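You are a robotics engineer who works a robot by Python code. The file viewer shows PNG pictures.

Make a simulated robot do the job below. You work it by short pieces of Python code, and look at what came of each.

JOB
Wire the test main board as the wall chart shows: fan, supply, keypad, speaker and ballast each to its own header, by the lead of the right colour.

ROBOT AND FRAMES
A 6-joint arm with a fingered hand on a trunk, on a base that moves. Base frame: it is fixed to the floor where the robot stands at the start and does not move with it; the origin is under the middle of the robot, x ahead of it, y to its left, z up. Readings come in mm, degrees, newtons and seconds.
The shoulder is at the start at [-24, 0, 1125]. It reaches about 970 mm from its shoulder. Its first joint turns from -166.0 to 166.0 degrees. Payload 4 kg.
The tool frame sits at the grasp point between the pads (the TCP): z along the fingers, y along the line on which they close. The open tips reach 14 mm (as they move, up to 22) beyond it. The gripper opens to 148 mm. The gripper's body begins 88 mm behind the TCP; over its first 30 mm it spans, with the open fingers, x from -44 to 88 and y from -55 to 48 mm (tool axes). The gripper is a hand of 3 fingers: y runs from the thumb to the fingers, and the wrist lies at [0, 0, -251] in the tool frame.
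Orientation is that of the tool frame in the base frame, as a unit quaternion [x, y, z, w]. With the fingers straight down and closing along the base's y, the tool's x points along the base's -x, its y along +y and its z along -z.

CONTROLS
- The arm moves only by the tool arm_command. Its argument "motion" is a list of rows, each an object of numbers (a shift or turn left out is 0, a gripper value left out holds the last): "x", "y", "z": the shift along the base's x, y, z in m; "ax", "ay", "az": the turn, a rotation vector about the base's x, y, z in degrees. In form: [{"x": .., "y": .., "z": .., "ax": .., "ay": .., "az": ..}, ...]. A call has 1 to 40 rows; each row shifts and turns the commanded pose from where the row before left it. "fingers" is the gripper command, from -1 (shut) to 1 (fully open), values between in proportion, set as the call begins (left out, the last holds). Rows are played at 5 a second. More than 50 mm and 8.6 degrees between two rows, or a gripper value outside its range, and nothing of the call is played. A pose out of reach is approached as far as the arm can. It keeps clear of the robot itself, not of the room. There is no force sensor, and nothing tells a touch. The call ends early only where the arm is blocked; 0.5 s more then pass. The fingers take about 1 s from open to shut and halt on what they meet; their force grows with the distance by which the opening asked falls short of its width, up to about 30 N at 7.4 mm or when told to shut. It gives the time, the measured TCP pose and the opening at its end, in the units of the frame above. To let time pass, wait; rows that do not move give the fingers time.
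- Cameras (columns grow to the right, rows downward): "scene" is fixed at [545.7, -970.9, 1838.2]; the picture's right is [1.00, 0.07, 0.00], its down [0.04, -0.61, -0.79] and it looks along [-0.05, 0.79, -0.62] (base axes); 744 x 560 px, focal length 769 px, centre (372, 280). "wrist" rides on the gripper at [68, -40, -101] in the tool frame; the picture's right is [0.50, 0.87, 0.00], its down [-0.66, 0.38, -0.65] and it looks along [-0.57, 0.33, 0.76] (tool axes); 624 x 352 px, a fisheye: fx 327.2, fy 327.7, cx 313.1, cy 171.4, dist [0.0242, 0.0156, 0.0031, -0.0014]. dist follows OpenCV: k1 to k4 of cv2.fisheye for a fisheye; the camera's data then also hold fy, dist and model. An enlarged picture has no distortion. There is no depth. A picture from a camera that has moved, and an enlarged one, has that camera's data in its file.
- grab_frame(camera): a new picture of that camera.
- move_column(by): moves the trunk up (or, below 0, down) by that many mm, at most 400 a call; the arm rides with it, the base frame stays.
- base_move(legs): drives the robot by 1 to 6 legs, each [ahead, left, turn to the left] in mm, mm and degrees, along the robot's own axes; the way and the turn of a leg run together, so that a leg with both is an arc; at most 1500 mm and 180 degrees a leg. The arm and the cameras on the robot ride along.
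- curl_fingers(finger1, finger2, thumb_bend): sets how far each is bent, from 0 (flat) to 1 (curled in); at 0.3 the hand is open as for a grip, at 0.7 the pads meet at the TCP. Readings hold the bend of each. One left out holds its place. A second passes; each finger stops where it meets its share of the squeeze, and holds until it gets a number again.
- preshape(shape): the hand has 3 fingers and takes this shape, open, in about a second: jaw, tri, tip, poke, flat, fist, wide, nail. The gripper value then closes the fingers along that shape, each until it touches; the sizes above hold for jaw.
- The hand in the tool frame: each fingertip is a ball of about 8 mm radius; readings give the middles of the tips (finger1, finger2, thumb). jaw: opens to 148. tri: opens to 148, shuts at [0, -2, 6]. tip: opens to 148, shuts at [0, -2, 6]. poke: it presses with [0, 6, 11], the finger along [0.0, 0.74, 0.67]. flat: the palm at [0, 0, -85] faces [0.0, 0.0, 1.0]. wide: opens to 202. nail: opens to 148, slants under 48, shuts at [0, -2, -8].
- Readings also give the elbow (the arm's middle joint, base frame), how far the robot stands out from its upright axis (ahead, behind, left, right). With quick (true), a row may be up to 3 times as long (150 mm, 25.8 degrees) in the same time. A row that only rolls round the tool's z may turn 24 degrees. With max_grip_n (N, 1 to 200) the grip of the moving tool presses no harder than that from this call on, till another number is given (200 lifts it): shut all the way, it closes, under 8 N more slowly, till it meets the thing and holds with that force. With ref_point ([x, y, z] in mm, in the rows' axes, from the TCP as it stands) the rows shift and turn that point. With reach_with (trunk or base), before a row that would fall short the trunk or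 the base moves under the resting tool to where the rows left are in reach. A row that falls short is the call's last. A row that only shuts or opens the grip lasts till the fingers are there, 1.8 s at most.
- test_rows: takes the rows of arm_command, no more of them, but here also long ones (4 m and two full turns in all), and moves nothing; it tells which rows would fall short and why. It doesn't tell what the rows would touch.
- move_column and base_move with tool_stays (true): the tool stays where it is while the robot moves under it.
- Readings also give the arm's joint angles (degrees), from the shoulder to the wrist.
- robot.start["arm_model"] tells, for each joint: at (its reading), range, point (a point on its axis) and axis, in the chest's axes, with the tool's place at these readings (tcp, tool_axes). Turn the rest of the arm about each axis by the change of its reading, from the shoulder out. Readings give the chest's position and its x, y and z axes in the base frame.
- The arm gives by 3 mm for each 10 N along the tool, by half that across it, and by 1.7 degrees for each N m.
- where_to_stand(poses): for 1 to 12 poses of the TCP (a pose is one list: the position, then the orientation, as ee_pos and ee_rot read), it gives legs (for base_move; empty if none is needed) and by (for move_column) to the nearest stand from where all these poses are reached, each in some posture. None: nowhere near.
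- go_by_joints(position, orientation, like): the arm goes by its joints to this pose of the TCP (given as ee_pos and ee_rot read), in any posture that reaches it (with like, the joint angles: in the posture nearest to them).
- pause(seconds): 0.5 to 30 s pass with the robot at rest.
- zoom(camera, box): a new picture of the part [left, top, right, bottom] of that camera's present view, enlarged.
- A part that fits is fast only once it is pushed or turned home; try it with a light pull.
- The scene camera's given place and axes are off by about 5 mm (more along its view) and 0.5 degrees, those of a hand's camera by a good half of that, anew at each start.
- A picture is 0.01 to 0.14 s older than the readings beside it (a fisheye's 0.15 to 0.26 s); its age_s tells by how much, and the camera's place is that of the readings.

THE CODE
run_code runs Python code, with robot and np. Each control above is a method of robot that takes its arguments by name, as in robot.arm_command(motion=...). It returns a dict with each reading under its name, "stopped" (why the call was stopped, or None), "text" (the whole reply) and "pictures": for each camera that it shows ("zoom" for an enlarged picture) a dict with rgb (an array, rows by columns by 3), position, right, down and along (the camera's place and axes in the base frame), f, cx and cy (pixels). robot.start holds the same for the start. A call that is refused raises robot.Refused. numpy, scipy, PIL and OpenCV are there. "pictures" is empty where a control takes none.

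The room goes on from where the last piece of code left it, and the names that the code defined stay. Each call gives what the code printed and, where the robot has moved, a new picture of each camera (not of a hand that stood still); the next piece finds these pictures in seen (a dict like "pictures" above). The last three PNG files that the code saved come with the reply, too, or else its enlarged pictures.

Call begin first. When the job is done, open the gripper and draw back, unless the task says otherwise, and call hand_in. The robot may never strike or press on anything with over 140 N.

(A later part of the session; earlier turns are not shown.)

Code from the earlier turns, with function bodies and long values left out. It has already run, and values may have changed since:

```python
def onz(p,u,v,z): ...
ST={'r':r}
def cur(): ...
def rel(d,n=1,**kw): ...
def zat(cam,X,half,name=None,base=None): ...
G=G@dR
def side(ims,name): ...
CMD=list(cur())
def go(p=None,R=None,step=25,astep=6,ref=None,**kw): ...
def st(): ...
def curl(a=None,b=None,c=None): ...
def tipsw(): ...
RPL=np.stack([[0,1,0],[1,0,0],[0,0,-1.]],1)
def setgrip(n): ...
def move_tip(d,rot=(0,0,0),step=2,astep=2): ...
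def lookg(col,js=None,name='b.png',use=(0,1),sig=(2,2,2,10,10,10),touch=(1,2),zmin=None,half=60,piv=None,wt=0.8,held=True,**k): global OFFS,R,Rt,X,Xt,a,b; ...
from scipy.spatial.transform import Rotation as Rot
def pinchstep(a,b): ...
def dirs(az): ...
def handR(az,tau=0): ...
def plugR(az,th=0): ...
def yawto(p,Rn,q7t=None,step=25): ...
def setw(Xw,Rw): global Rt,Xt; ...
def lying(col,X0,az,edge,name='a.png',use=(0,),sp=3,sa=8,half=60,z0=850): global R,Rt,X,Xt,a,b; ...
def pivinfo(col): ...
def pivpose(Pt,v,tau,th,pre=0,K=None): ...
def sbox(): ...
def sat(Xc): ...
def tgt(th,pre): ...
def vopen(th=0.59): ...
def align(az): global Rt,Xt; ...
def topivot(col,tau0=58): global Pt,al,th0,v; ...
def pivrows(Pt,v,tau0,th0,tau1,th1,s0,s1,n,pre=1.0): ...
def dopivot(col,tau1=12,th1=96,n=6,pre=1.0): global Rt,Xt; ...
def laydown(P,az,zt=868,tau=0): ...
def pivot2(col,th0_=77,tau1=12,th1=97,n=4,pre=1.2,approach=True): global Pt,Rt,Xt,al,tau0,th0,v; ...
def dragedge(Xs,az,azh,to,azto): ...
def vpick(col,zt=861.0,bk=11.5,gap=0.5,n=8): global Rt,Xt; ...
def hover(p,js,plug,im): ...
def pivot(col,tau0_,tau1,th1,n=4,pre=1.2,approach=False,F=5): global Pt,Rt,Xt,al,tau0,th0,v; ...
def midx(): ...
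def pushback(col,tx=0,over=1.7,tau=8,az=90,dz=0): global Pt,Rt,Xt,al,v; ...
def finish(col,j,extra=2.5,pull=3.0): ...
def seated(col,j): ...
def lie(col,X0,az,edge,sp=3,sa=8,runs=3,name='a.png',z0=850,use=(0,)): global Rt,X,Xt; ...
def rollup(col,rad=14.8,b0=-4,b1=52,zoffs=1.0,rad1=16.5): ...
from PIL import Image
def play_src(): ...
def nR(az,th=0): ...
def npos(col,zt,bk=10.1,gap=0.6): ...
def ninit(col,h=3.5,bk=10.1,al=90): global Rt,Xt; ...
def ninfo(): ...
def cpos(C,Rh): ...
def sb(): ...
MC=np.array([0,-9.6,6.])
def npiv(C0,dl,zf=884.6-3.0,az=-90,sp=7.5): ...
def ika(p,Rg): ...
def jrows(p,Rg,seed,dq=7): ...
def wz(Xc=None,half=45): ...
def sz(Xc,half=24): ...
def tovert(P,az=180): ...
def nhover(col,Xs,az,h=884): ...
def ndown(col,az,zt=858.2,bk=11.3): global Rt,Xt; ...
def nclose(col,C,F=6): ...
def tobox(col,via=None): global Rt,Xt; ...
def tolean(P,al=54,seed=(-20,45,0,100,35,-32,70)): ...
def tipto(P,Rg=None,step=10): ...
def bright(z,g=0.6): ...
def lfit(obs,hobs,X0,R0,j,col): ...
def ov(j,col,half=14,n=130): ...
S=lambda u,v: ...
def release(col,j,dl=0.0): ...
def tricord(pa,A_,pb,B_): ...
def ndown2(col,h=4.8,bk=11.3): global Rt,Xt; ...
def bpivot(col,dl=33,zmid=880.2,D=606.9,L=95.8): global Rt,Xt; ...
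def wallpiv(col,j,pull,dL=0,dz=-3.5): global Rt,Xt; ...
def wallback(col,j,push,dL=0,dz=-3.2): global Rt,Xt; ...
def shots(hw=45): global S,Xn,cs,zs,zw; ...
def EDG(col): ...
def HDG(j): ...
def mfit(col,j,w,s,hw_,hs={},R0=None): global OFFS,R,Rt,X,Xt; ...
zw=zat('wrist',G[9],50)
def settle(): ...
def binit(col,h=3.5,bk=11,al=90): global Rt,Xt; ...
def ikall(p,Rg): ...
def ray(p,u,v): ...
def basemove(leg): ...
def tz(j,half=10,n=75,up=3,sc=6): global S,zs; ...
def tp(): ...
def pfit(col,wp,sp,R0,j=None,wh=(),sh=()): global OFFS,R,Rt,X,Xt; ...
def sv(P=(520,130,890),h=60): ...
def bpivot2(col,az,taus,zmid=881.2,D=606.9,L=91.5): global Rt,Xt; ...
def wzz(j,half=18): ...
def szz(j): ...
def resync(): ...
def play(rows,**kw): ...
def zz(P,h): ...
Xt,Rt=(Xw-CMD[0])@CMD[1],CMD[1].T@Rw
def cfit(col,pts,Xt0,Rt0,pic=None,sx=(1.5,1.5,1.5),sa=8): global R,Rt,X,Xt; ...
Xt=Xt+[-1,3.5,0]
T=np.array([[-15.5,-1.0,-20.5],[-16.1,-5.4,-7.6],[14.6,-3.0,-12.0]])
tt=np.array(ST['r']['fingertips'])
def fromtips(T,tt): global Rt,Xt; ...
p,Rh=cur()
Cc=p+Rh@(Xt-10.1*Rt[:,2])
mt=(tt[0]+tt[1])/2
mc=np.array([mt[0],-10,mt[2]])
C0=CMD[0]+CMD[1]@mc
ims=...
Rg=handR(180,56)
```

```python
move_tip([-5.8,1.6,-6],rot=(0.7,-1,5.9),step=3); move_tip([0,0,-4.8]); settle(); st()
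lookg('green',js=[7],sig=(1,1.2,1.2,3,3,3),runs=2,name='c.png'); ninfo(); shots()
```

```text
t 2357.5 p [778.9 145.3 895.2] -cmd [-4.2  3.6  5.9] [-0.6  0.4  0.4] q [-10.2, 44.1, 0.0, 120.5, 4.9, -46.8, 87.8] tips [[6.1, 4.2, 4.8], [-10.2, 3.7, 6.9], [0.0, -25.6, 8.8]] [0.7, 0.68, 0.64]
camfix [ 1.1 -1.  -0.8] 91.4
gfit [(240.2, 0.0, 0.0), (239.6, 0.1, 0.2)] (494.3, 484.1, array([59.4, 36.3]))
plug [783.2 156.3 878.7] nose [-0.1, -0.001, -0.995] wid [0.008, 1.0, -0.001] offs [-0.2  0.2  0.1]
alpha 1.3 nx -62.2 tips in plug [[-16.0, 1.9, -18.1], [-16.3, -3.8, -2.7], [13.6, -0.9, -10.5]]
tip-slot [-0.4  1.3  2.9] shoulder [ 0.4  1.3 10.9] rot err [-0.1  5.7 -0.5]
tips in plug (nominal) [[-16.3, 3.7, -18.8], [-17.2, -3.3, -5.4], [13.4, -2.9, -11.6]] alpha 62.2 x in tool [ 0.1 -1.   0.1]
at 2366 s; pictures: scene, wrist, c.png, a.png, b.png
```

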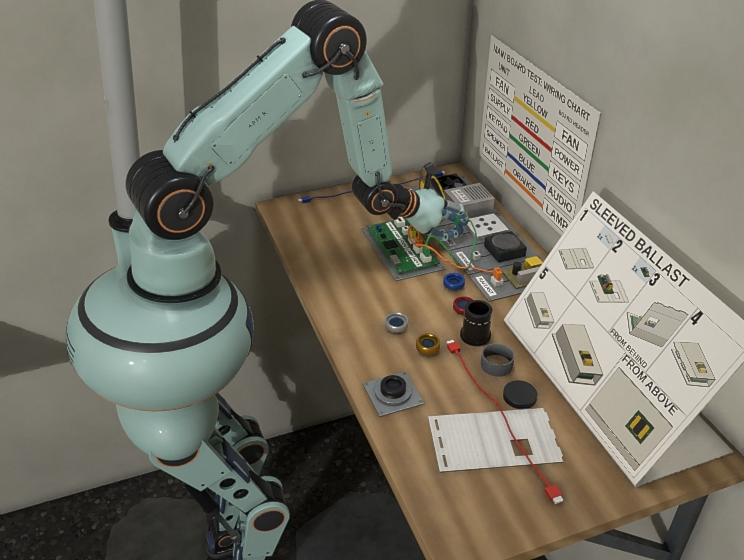

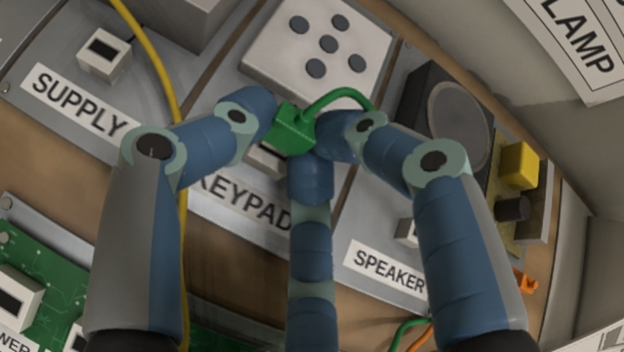

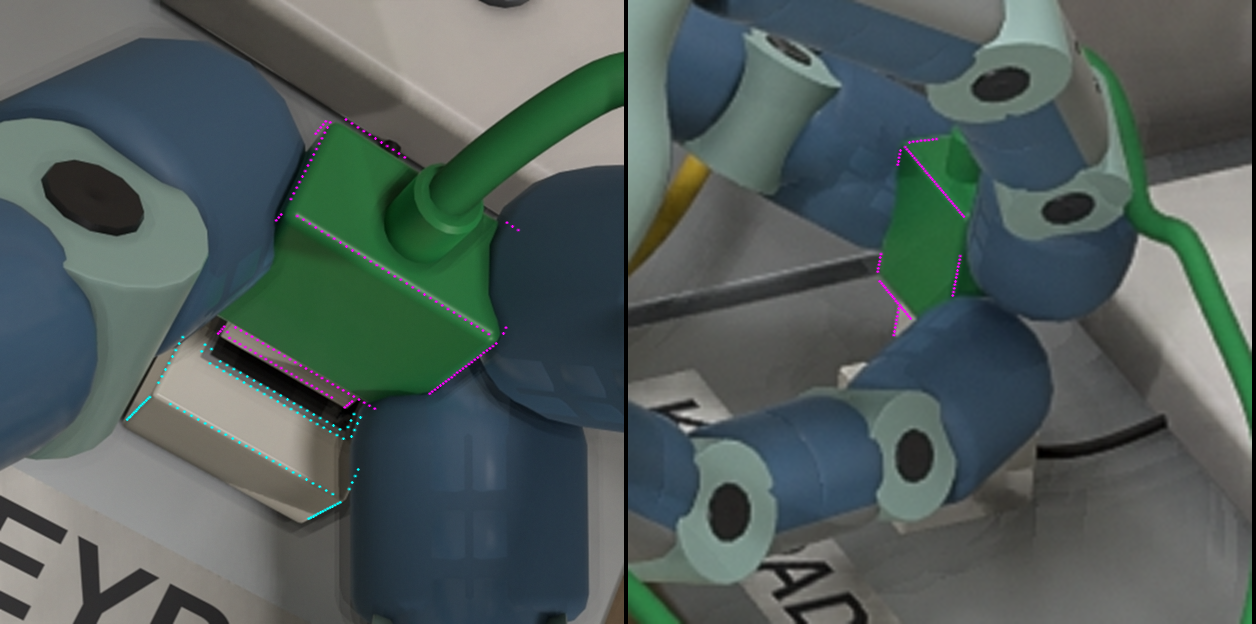

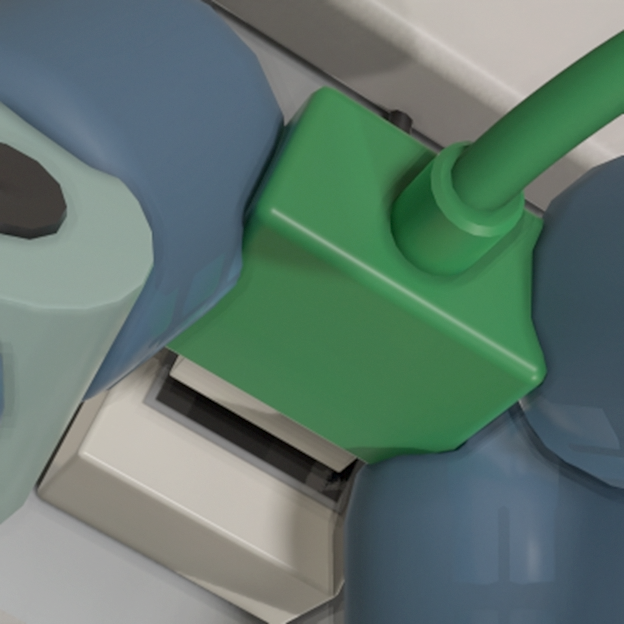

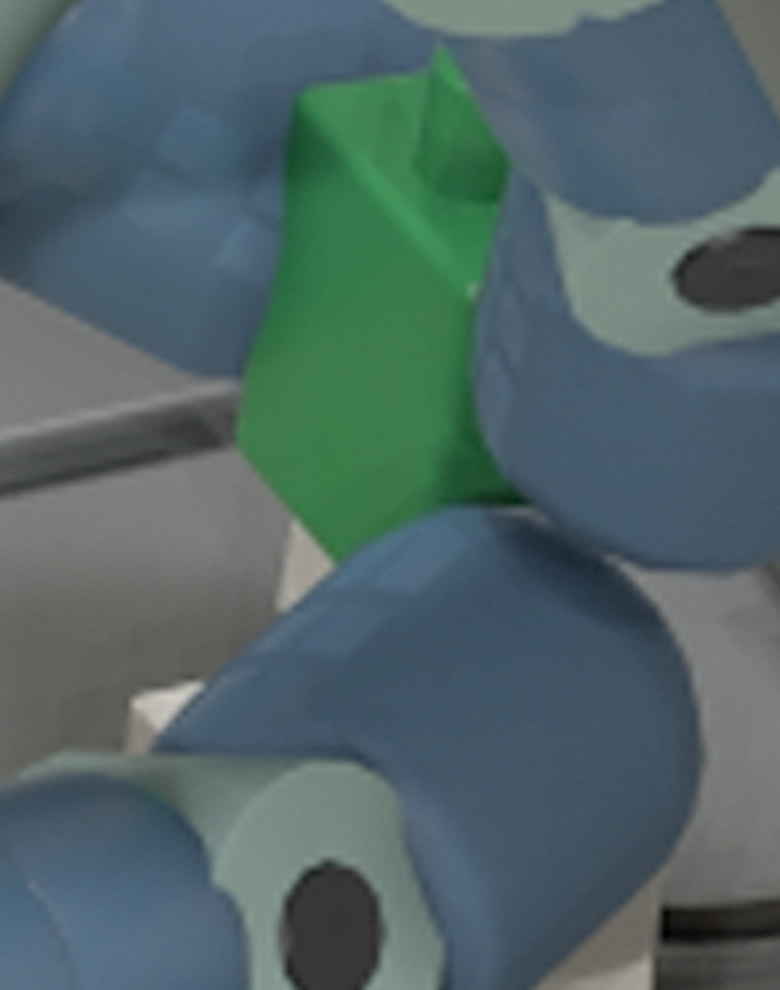

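```python
mfit('green',7,dict(far=[(340,95),(420,143)],left=[(300,115),(280,150)],near=[(280,215),(400,290),(528,372)],nbot=[(180,354),(270,410),(355,459)],rsil=[(520,402),(475,440)],tn=[(178,378),(332,470)]),
 dict(lvert=[(297,110),(241,420)],near=[(320,110),(465,283)],nbot=[(250,462),(330,556)],ltop=[(315,89),(420,73)],tl=[(291,530),(279,600)]),
 dict(sn=[(150,402),(325,504)],sl=[(150,385),(163,358)],n=[(90,458),(200,520),(320,592)],l=[(88,435),(105,400)],r=[(336,560),(342,520)]),
 dict(vfr=[(660,890),(657,970)],l=[(140,695),(195,681)],vnl=[(130,712),(127,745)]))
print([onz(zw,u,v,G[7][2]+3.2)-G[7] for u,v in [(170,374),(340,474)]],[onz(zw,u,v,G[7][2])-G[7] for u,v in [(143,398),(335,509)]])
```

```text
res [ 1.7  0.9  1.   1.4 -2.2 -1.7 -0.5 -0.4  0.8  0.6 -1.4 -1.8 -1.9 -0.9 -0.1  0.6  0.6  1.2 -0.2 -0.3 -1.3 -0.5  1.2  1.2 -0.2 -1.2  0.7  1.1  0.7  0.3 -1.9
 -3.5 -2.8 -0.1  5.4 -1.2 -2.   0.8  1.2 -0.4 -0.4] cam [-0.5 -1.   3.9  0.1  0.2  0.3] sd [0.1 0.2 0.3 0.8 0.3 0.7]
tip-slot [-0.2  0.1  4.1] rot [-1.4  5.4 -1. ]
tips in plug (nominal) [[-15.7, 2.0, -21.8], [-16.5, -5.1, -8.4], [14.0, -4.9, -15.3]] alpha 62.0 x in tool [ 0.1 -1.   0.1]
[array([-3. ,  8.2,  3.2]), array([-3.2, -4.9,  3.2])] [array([-4.2,  8.7,  0. ]), array([-4.4, -6.4,  0. ])]
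at 2366 s; pictures: none, as the robot has not moved
```

```python
fromtips(np.array([[-16.0,1.9,-18.6],[-16.3,-3.9,-3.2],[13.6,-1.0,-11.0]]),np.array(ST['r']['fingertips']))
i1=[];i2=[]
for d,ro in (([0.2,-0.8,-1.8],(0.6,0,0.6)),([0,0,-2],(0,0,0)),([0,0,-2],(0,0,0))):
    move_tip(d,rot=ro); settle(); i1+=[wzz(7)]; i2+=[ov(7,'green',n=170)]; st()
side(i1,'a.png'); side(i2,'b.png')
```

```text
t 2371.6 p [778.  144.4 892.5] -cmd [-5.4  3.8  5.1] [-0.5  0.9  0.5] q [-9.5, 44.2, 0.0, 120.4, 2.5, -46.4, 89.4] tips [[6.1, 4.2, 4.8], [-10.2, 3.7, 6.9], [0.0, -25.6, 8.8]] [0.7, 0.68, 0.64]
t 2375.7 p [777.8 144.9 891.2] -cmd [-5.6  4.2  5.8] [-0.5  1.1  0.5] q [-9.4, 44.3, 0.0, 120.3, 2.4, -46.2, 89.5] tips [[6.1, 4.2, 4.8], [-10.2, 3.7, 6.9], [0.0, -25.6, 8.8]] [0.7, 0.68, 0.64]
t 2377.9 p [776.9 144.2 890.2] -cmd [-6.5  3.5  6.8] [-0.4  0.9  0.4] q [-9.4, 44.5, 0.0, 120.3, 2.2, -46.5, 89.6] tips [[6.1, 4.2, 4.8], [-10.2, 3.7, 6.9], [0.0, -25.6, 8.8]] [0.7, 0.68, 0.64]
at 2378 s; pictures: scene, wrist, a.png, b.png
```

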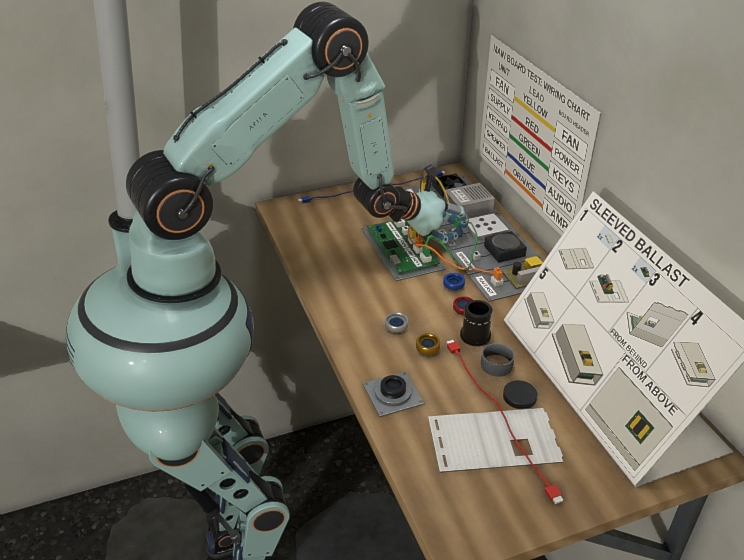

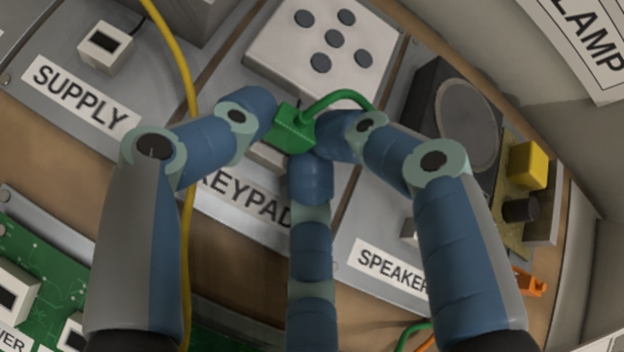

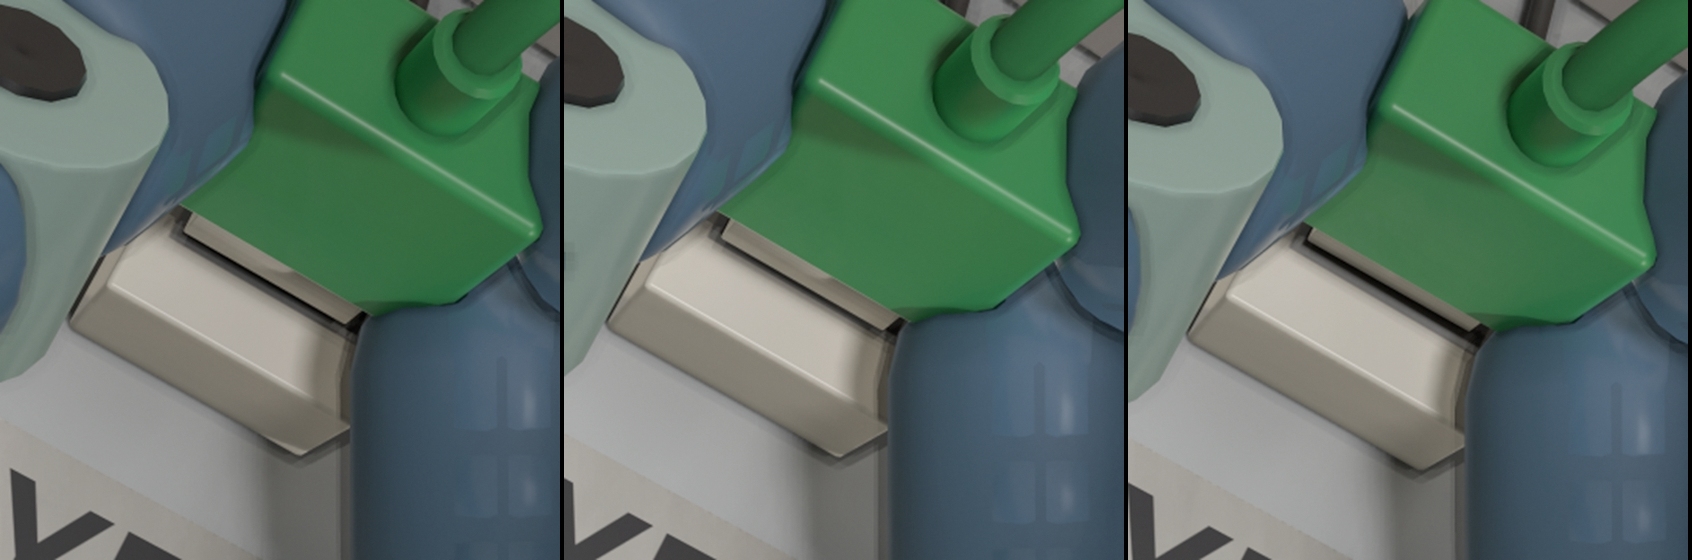

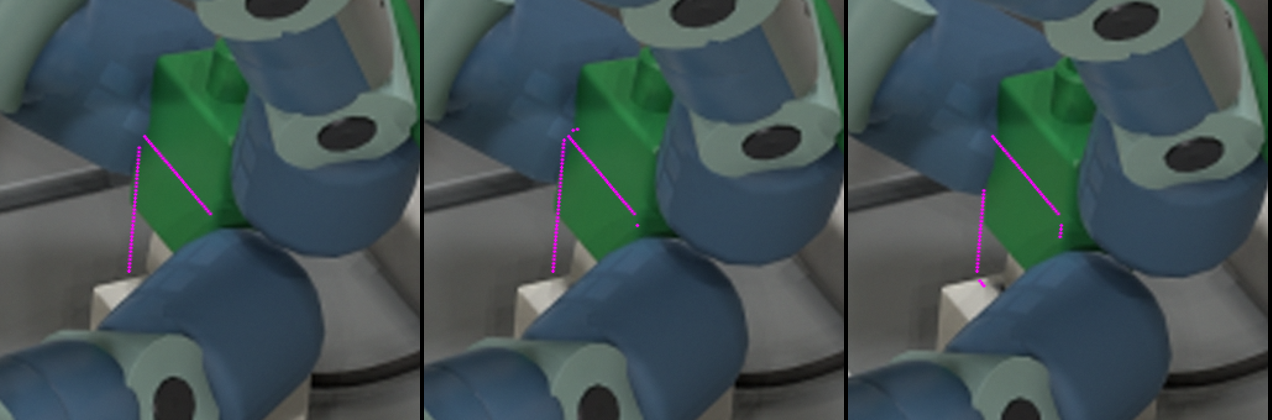

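```python
i1=[];i2=[]
gc=np.array([0,-11,6.])
for k in range(3):
    Rn=Rot.from_rotvec([0,np.radians(1.2),0]).as_matrix()@CMD[1]; go(CMD[0]+CMD[1]@gc+[-0.2,0,-2],Rn,ref=gc,step=2,astep=2); settle(); i1+=[wzz(7)]; i2+=[ov(7,'green',n=170)]; st()
side(i1,'a.png'); side(i2,'b.png')
z=zat('scene',[690,125,900],40); Image.fromarray(z['rgb']).save('c.png')
```

```text
t 2379.1 p [776.6 144.4 889. ] -cmd [-6.7  3.8  7.5] [-0.4  0.2  0.7] q [-9.3, 44.5, 0.0, 120.1, 1.9, -45.7, 89.7] tips [[6.1, 4.2, 4.8], [-10.2, 3.7, 6.9], [0.0, -25.6, 8.8]] [0.7, 0.68, 0.64]
t 2380.4 p [779.2 144.4 887. ] -cmd [-3.9  3.8  7.4] [-0.4  0.2  0.9] q [-9.2, 44.2, 0.0, 119.5, 1.7, -43.9, 89.8] tips [[7.2, 4.1, 5.1], [-10.2, 3.7, 6.9], [0.0, -25.6, 8.8]] [0.7, 0.68, 0.64]
t 2381.6 p [779.4 144.  884.9] -cmd [-3.6  3.4  7.3] [-0.6 -0.1  0.3] q [-9.4, 44.0, 0.0, 119.0, 2.5, -42.0, 89.6] tips [[7.2, 4.1, 5.1], [-10.2, 3.7, 6.9], [0.0, -25.6, 8.8]] [0.7, 0.68, 0.64]
at 2382 s; pictures: scene, wrist, a.png, b.png, c.png
```

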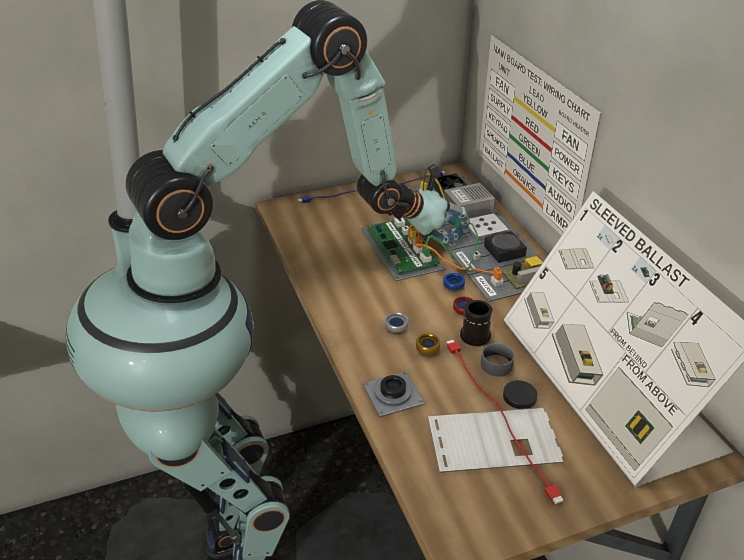

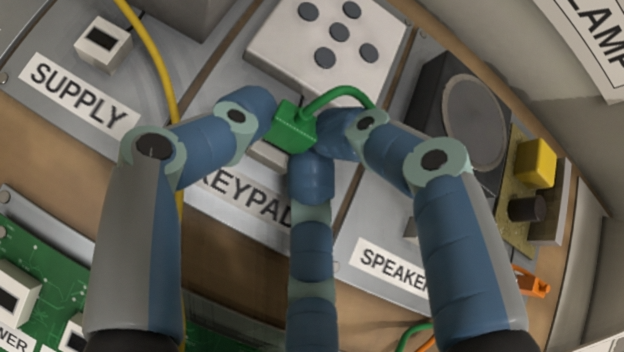

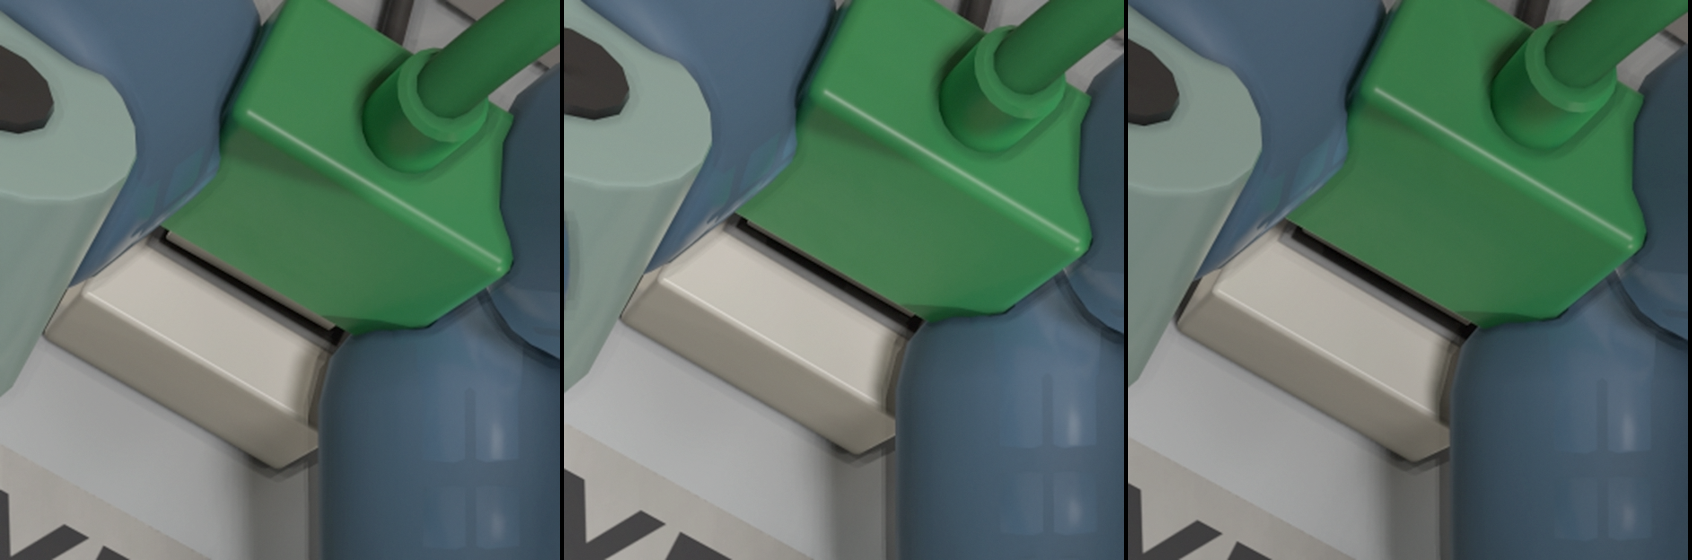

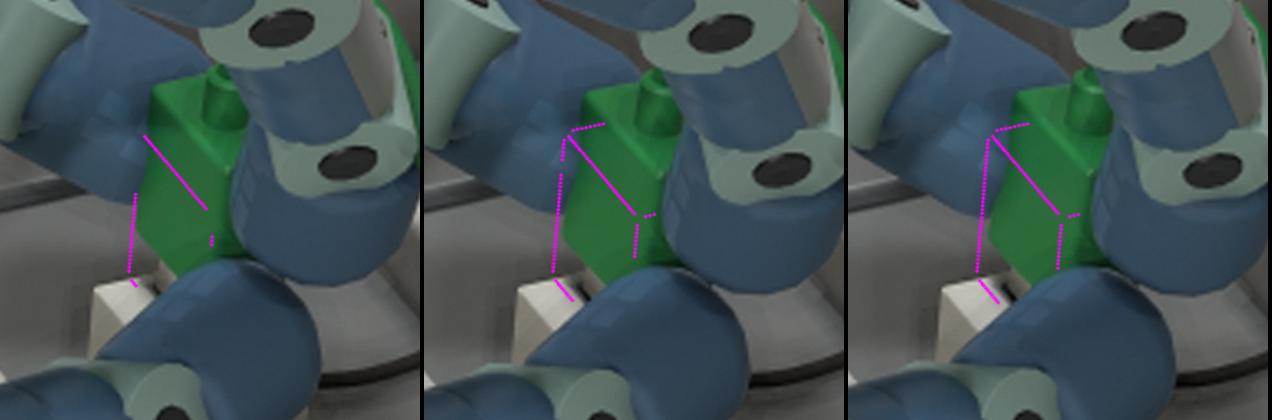

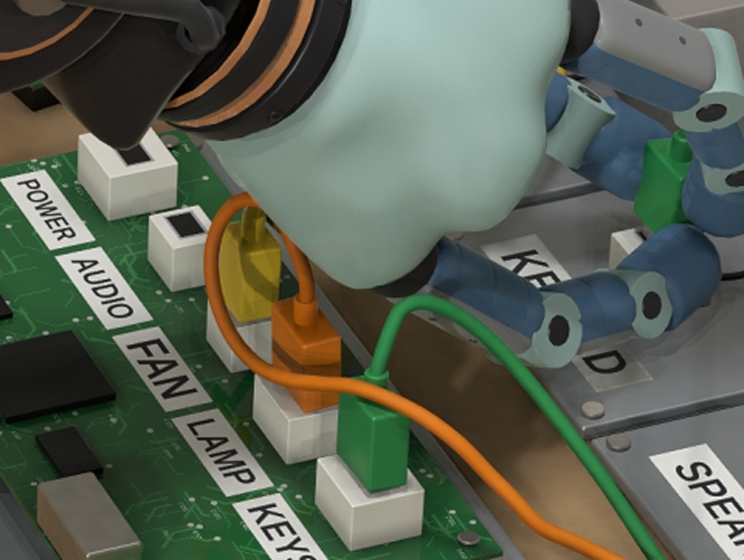

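```python
i1=[];i2=[]
move_tip([-0.8,0,0],rot=(0,-4,0)); settle(); i1+=[wzz(7)]; i2+=[ov(7,'green',n=170)]; st()
for k in range(2):
    move_tip([-0.2,0,-1.6]); settle(); i1+=[wzz(7)]; i2+=[ov(7,'green',n=170)]; st()
side(i1,'a.png'); side(i2,'b.png')
z=zat('scene',[690,125,900],40); Image.fromarray(z['rgb']).save('c.png')
```

```text
t 2383.0 p [776.  143.6 886.3] -cmd [-4.6  3.   8.9] [-0.4  0.7  0.2] q [-9.6, 45.3, 0.0, 120.4, 2.8, -48.0, 89.4] tips [[7.1, 3.7, 6.6], [-10.2, 3.7, 6.9], [0.0, -25.6, 8.8]] [0.7, 0.68, 0.64]
t 2383.8 p [776.3 144.7 885.7] -cmd [-4.1  4.   9.9] [-0.4  0.7  0.2] q [-9.6, 45.5, 0.0, 120.4, 2.9, -48.2, 89.4] tips [[7.1, 3.7, 6.6], [-9.6, 3.9, 7.2], [0.0, -25.6, 8.8]] [0.7, 0.68, 0.64]
t 2384.7 p [774.8 144.6 884.8] -cmd [-5.4  4.  10.6] [-0.3  0.7  0.3] q [-9.7, 45.6, 0.0, 120.3, 2.9, -48.1, 89.4] tips [[7.6, 4.3, 6.1], [-8.9, 4.9, 7.5], [0.0, -25.6, 8.8]] [0.7, 0.69, 0.64]
at 2385 s; pictures: scene, wrist, a.png, b.png, c.png
```

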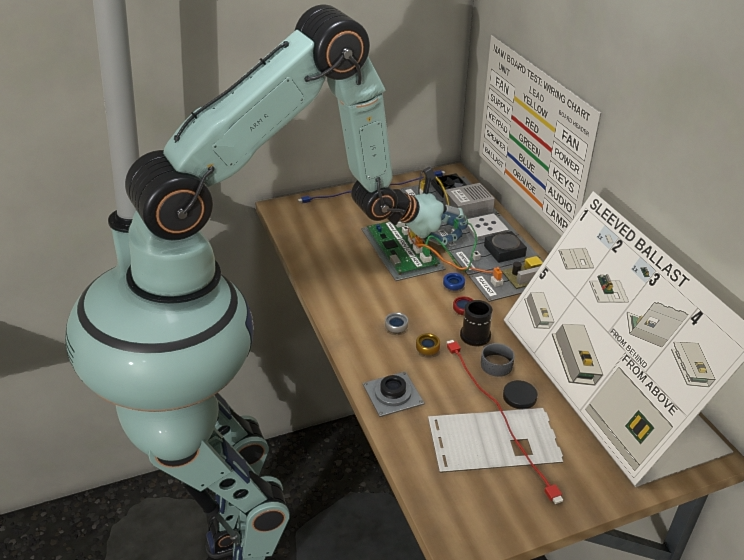

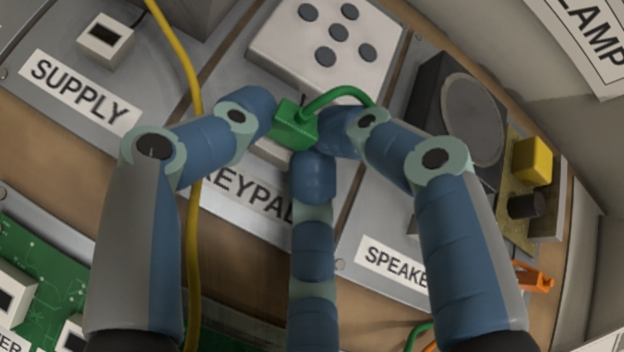

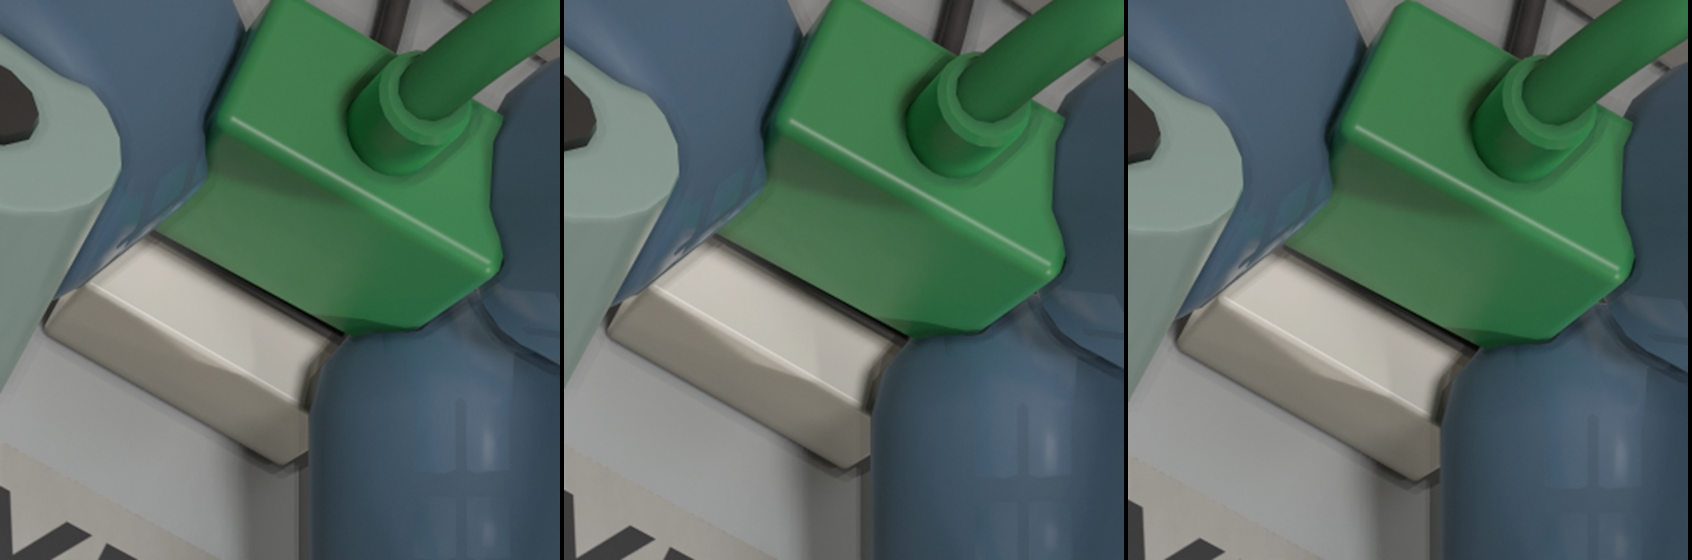

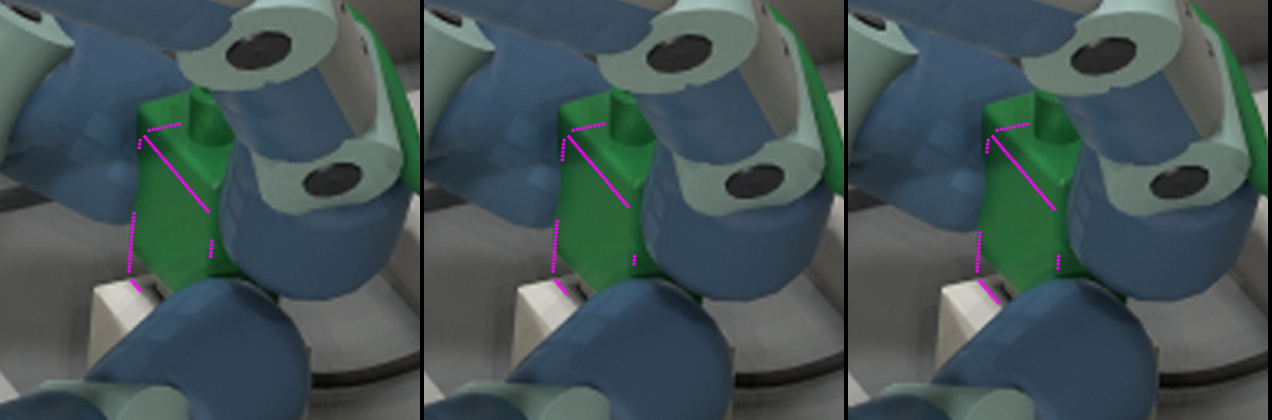

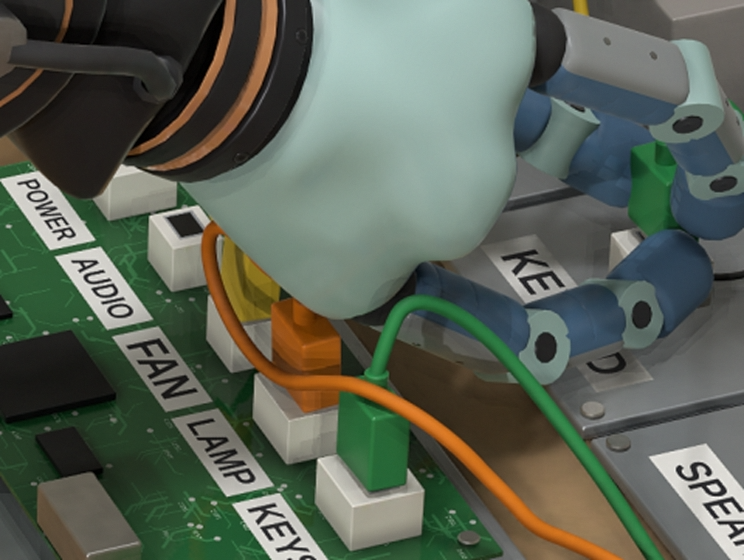

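```python
move_tip([0.4,0,5.0],rot=(0,1,0)); settle(); i2=[ov(7,'green',n=170)]; st()
r=curl(0.672,0.672,0.57); settle(); i2+=[ov(7,'green',n=170)]; st()
rel([0,0,5],2); settle(); i2+=[ov(7,'green',n=170),wz(G[7]+[0,0,10])]; side(i2,'a.png')
setw(G[7]+[0,0,4],RPL); lookg('green',js=[7],sig=(1,1,1.2,4,4,4),runs=3,held=False); ninfo()
```

```text
t 2386.1 p [775.5 146.1 885.4] -cmd [-5.5  5.4  6.1] [-0.6  0.3  0.4] q [-9.5, 45.2, 0.0, 120.3, 2.5, -47.4, 89.4] tips [[7.6, 4.3, 6.1], [-9.7, 3.5, 7.6], [0.0, -25.6, 8.8]] [0.7, 0.68, 0.64]
t 2388.7 p [775.  144.1 883.6] -cmd [-6.   3.4  4.3] [-0.7  0.7  0.4] q [-9.5, 45.1, 0.0, 120.3, 2.6, -46.8, 89.3] tips [[9.8, 5.7, 7.2], [-8.5, 5.0, 8.1], [-0.7, -40.2, 8.6]] [0.68, 0.68, 0.56]
camfix [ 0.8 -1.4 -0.4] 106.2
gfit [(297.1, 0.0, 0.0), (296.5, 0.1, 0.2), (295.9, 0.7, 1.5)] (564.8, 552.9, array([91.4, 40.8]))
plug [784.6 155.5 871.6] nose [-0.106, -0.033, -0.994] wid [0.005, 0.999, -0.033] offs [-0.1  0.2  0.2]
alpha -4.0 nx -62.7 tips in plug [[-17.8, -0.2, -21.9], [-17.3, -7.4, -2.9], [27.8, -7.3, -11.6]]
tip-slot [ 0.9  0.2 -4.1] shoulder [1.8 0.4 3.8] rot err [-1.9  6.1 -0.4]
tips in plug (nominal) [[-16.8, 0.1, -18.7], [-17.3, -6.8, -5.2], [27.5, -8.9, -13.2]] alpha 62.7 x in tool [ 0.  -1.   0.1]
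at 2391 s; pictures: scene, wrist, a.png, b.png
```

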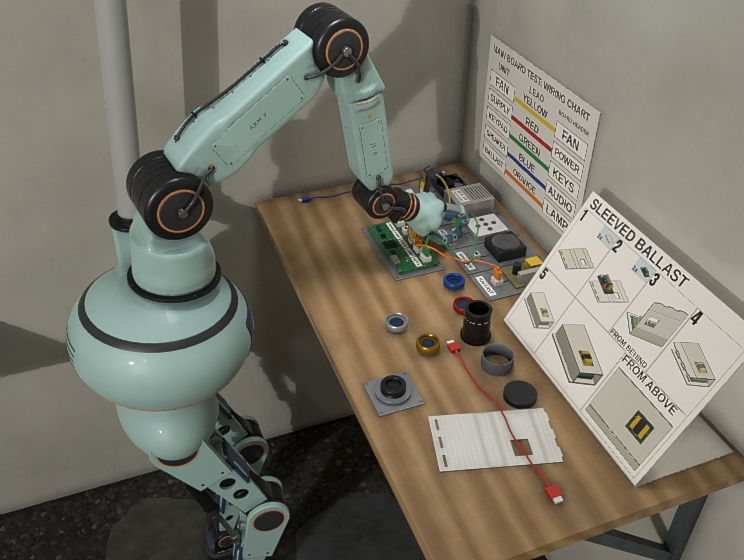

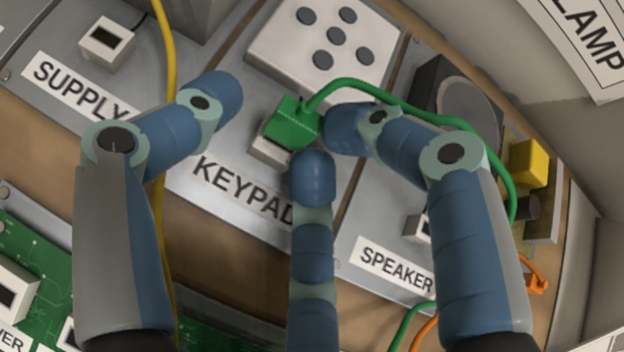

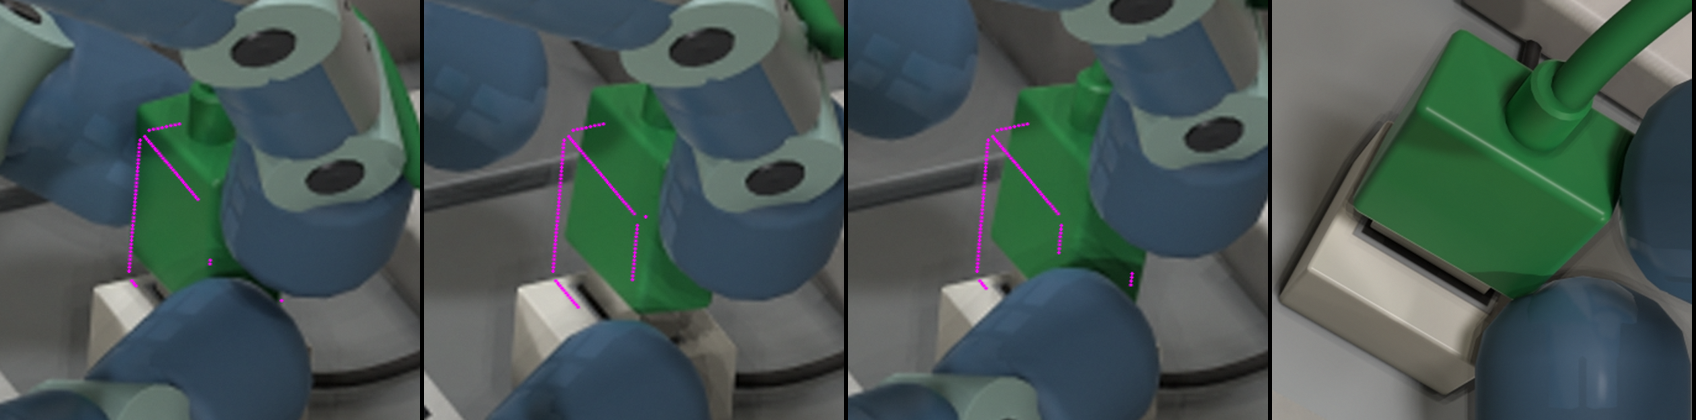

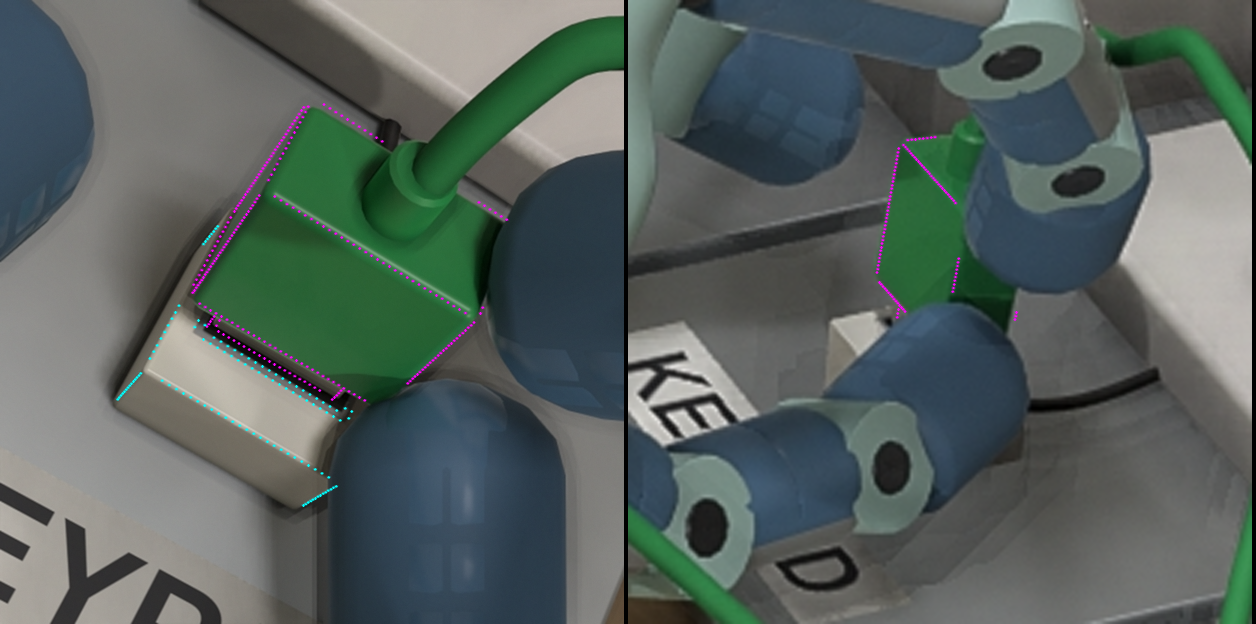

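```python
rel([2.6,0,1.5],2); curl(0.695,0.695,0.59); setgrip(6); r=curl(0.70,0.70,0.75); settle(); i2=[ov(7,'green',n=170)]; st()
rel([0,1.0,0]); setgrip(15); r=curl(0.70,0.70,0.75); settle(); i2+=[ov(7,'green',n=170),wz(G[7]+[0,0,10])]; st(); side(i2,'a.png')
setw(G[7]+[1,0,4.2],RPL); lookg('green',js=[7],sig=(1,1,1.2,4,4,4),runs=3); ninfo()
```

```text
t 2395.8 p [778.3 144.4 890.2] -cmd [-5.3  3.8  4.4] [-0.6 -0.2  0.5] q [-9.5, 44.7, 0.0, 120.4, 2.6, -47.2, 89.2] tips [[7.4, 4.3, 7.9], [-7.1, 3.9, 5.6], [0.5, -28.2, 7.2]] [0.69, 0.7, 0.61]
t 2398.9 p [778.1 145.8 887.9] -cmd [-5.5  4.2  2.1] [-0.6 -0.   0.6] q [-9.6, 44.7, 0.0, 120.3, 2.6, -47.0, 89.2] tips [[7.0, 4.4, 5.1], [-7.6, 4.9, 5.4], [0.3, -25.1, 9.1]] [0.7, 0.7, 0.64]
camfix [ 1.  -1.5 -0.3] 87.7
gfit [(206.7, 0.0, 0.0), (206.1, 0.2, 1.1), (205.9, 0.1, 0.4)] (444.2, 438.7, array([53.6, 22.6]))
plug [785.2 155.4 872.5] nose [-0.203, -0.063, -0.977] wid [0.001, 0.998, -0.065] offs [-0.1  0.  -0.1]
alpha -7.8 nx -68.4 tips in plug [[-16.0, -1.3, -18.7], [-16.5, -6.3, -5.0], [13.8, -4.1, -12.5]]
tip-slot [ 0.7 -0.2 -3.1] shoulder [2.4 0.3 4.7] rot err [-3.7 11.7 -0.5]
tips in plug (nominal) [[-16.1, -0.2, -18.9], [-16.2, -5.8, -4.7], [13.4, -6.6, -13.1]] alpha 68.6 x in tool [ 0.  -1.   0.1]
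at 2399 s; pictures: scene, wrist, a.png, b.png
```

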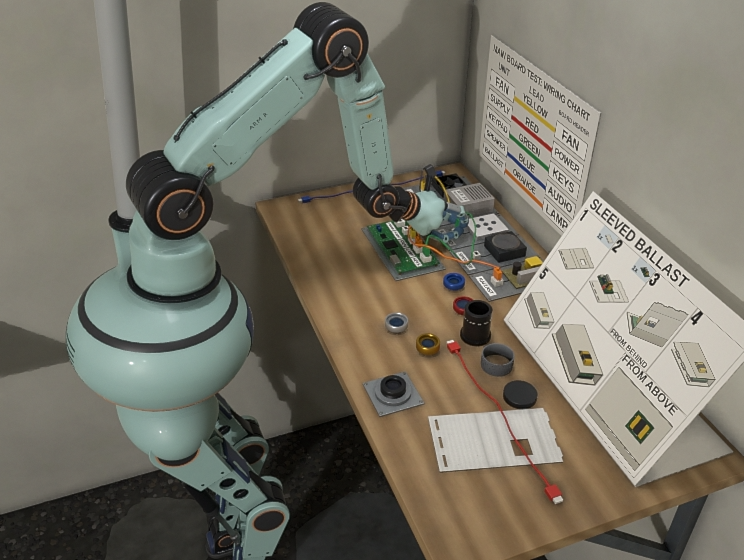

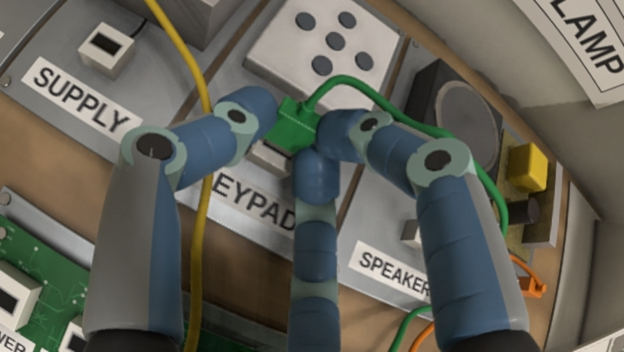

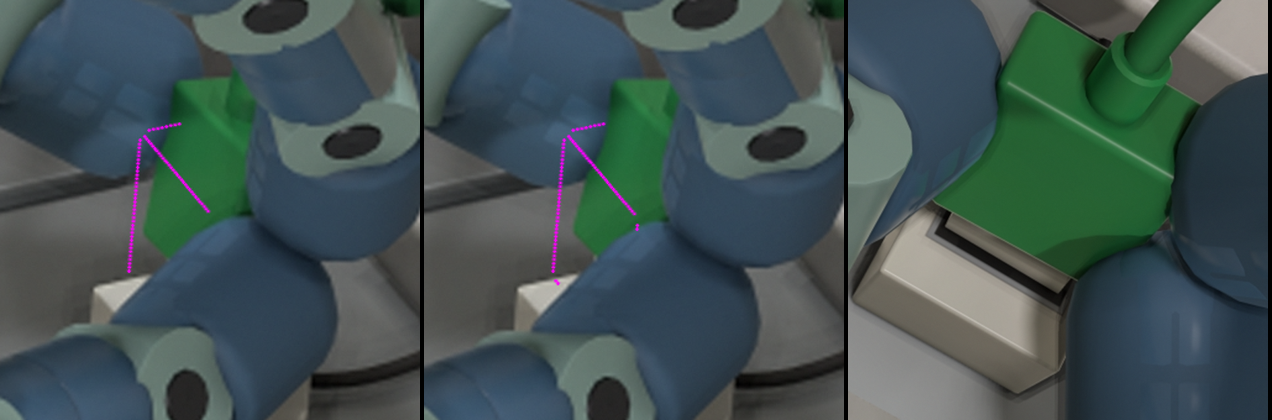

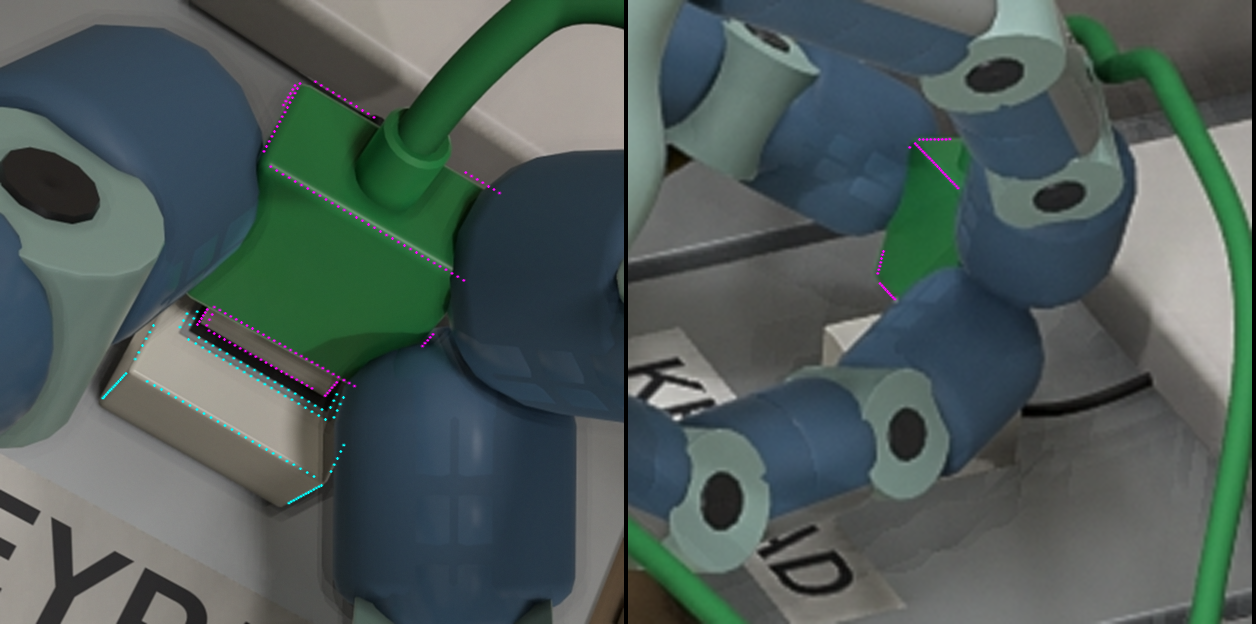

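```python
i2=[];i1=[]
move_tip([-1.2,0,-0.8],rot=(2,-2,0)); settle(); i2+=[ov(7,'green',n=170)]; i1+=[wz(G[7]+[0,0,10])]; st()
move_tip([-1.0,0,-1.8]); settle(); i2+=[ov(7,'green',n=170)]; i1+=[wz(G[7]+[0,0,10])]; st()
side(i2+i1,'a.png')
```

```text
t 2400.0 p [777.4 145.5 890.2] -cmd [-4.1  4.7  5.8] [-0.7  0.4  0.6] q [-8.9, 45.4, 0.0, 120.9, 0.3, -50.2, 91.8] tips [[7.0, 4.4, 5.1], [-7.3, 4.4, 5.8], [-0.3, -25.9, 8.9]] [0.7, 0.7, 0.64]
t 2401.2 p [776.2 144.4 889.9] -cmd [-4.4  3.6  7.3] [-0.6  0.4  0.5] q [-8.9, 45.6, 0.0, 121.0, 0.4, -50.4, 91.9] tips [[7.0, 4.4, 5.1], [-6.9, 4.6, 6.2], [-0.3, -25.9, 8.9]] [0.7, 0.7, 0.64]
at 2401 s; pictures: scene, wrist, a.png
```

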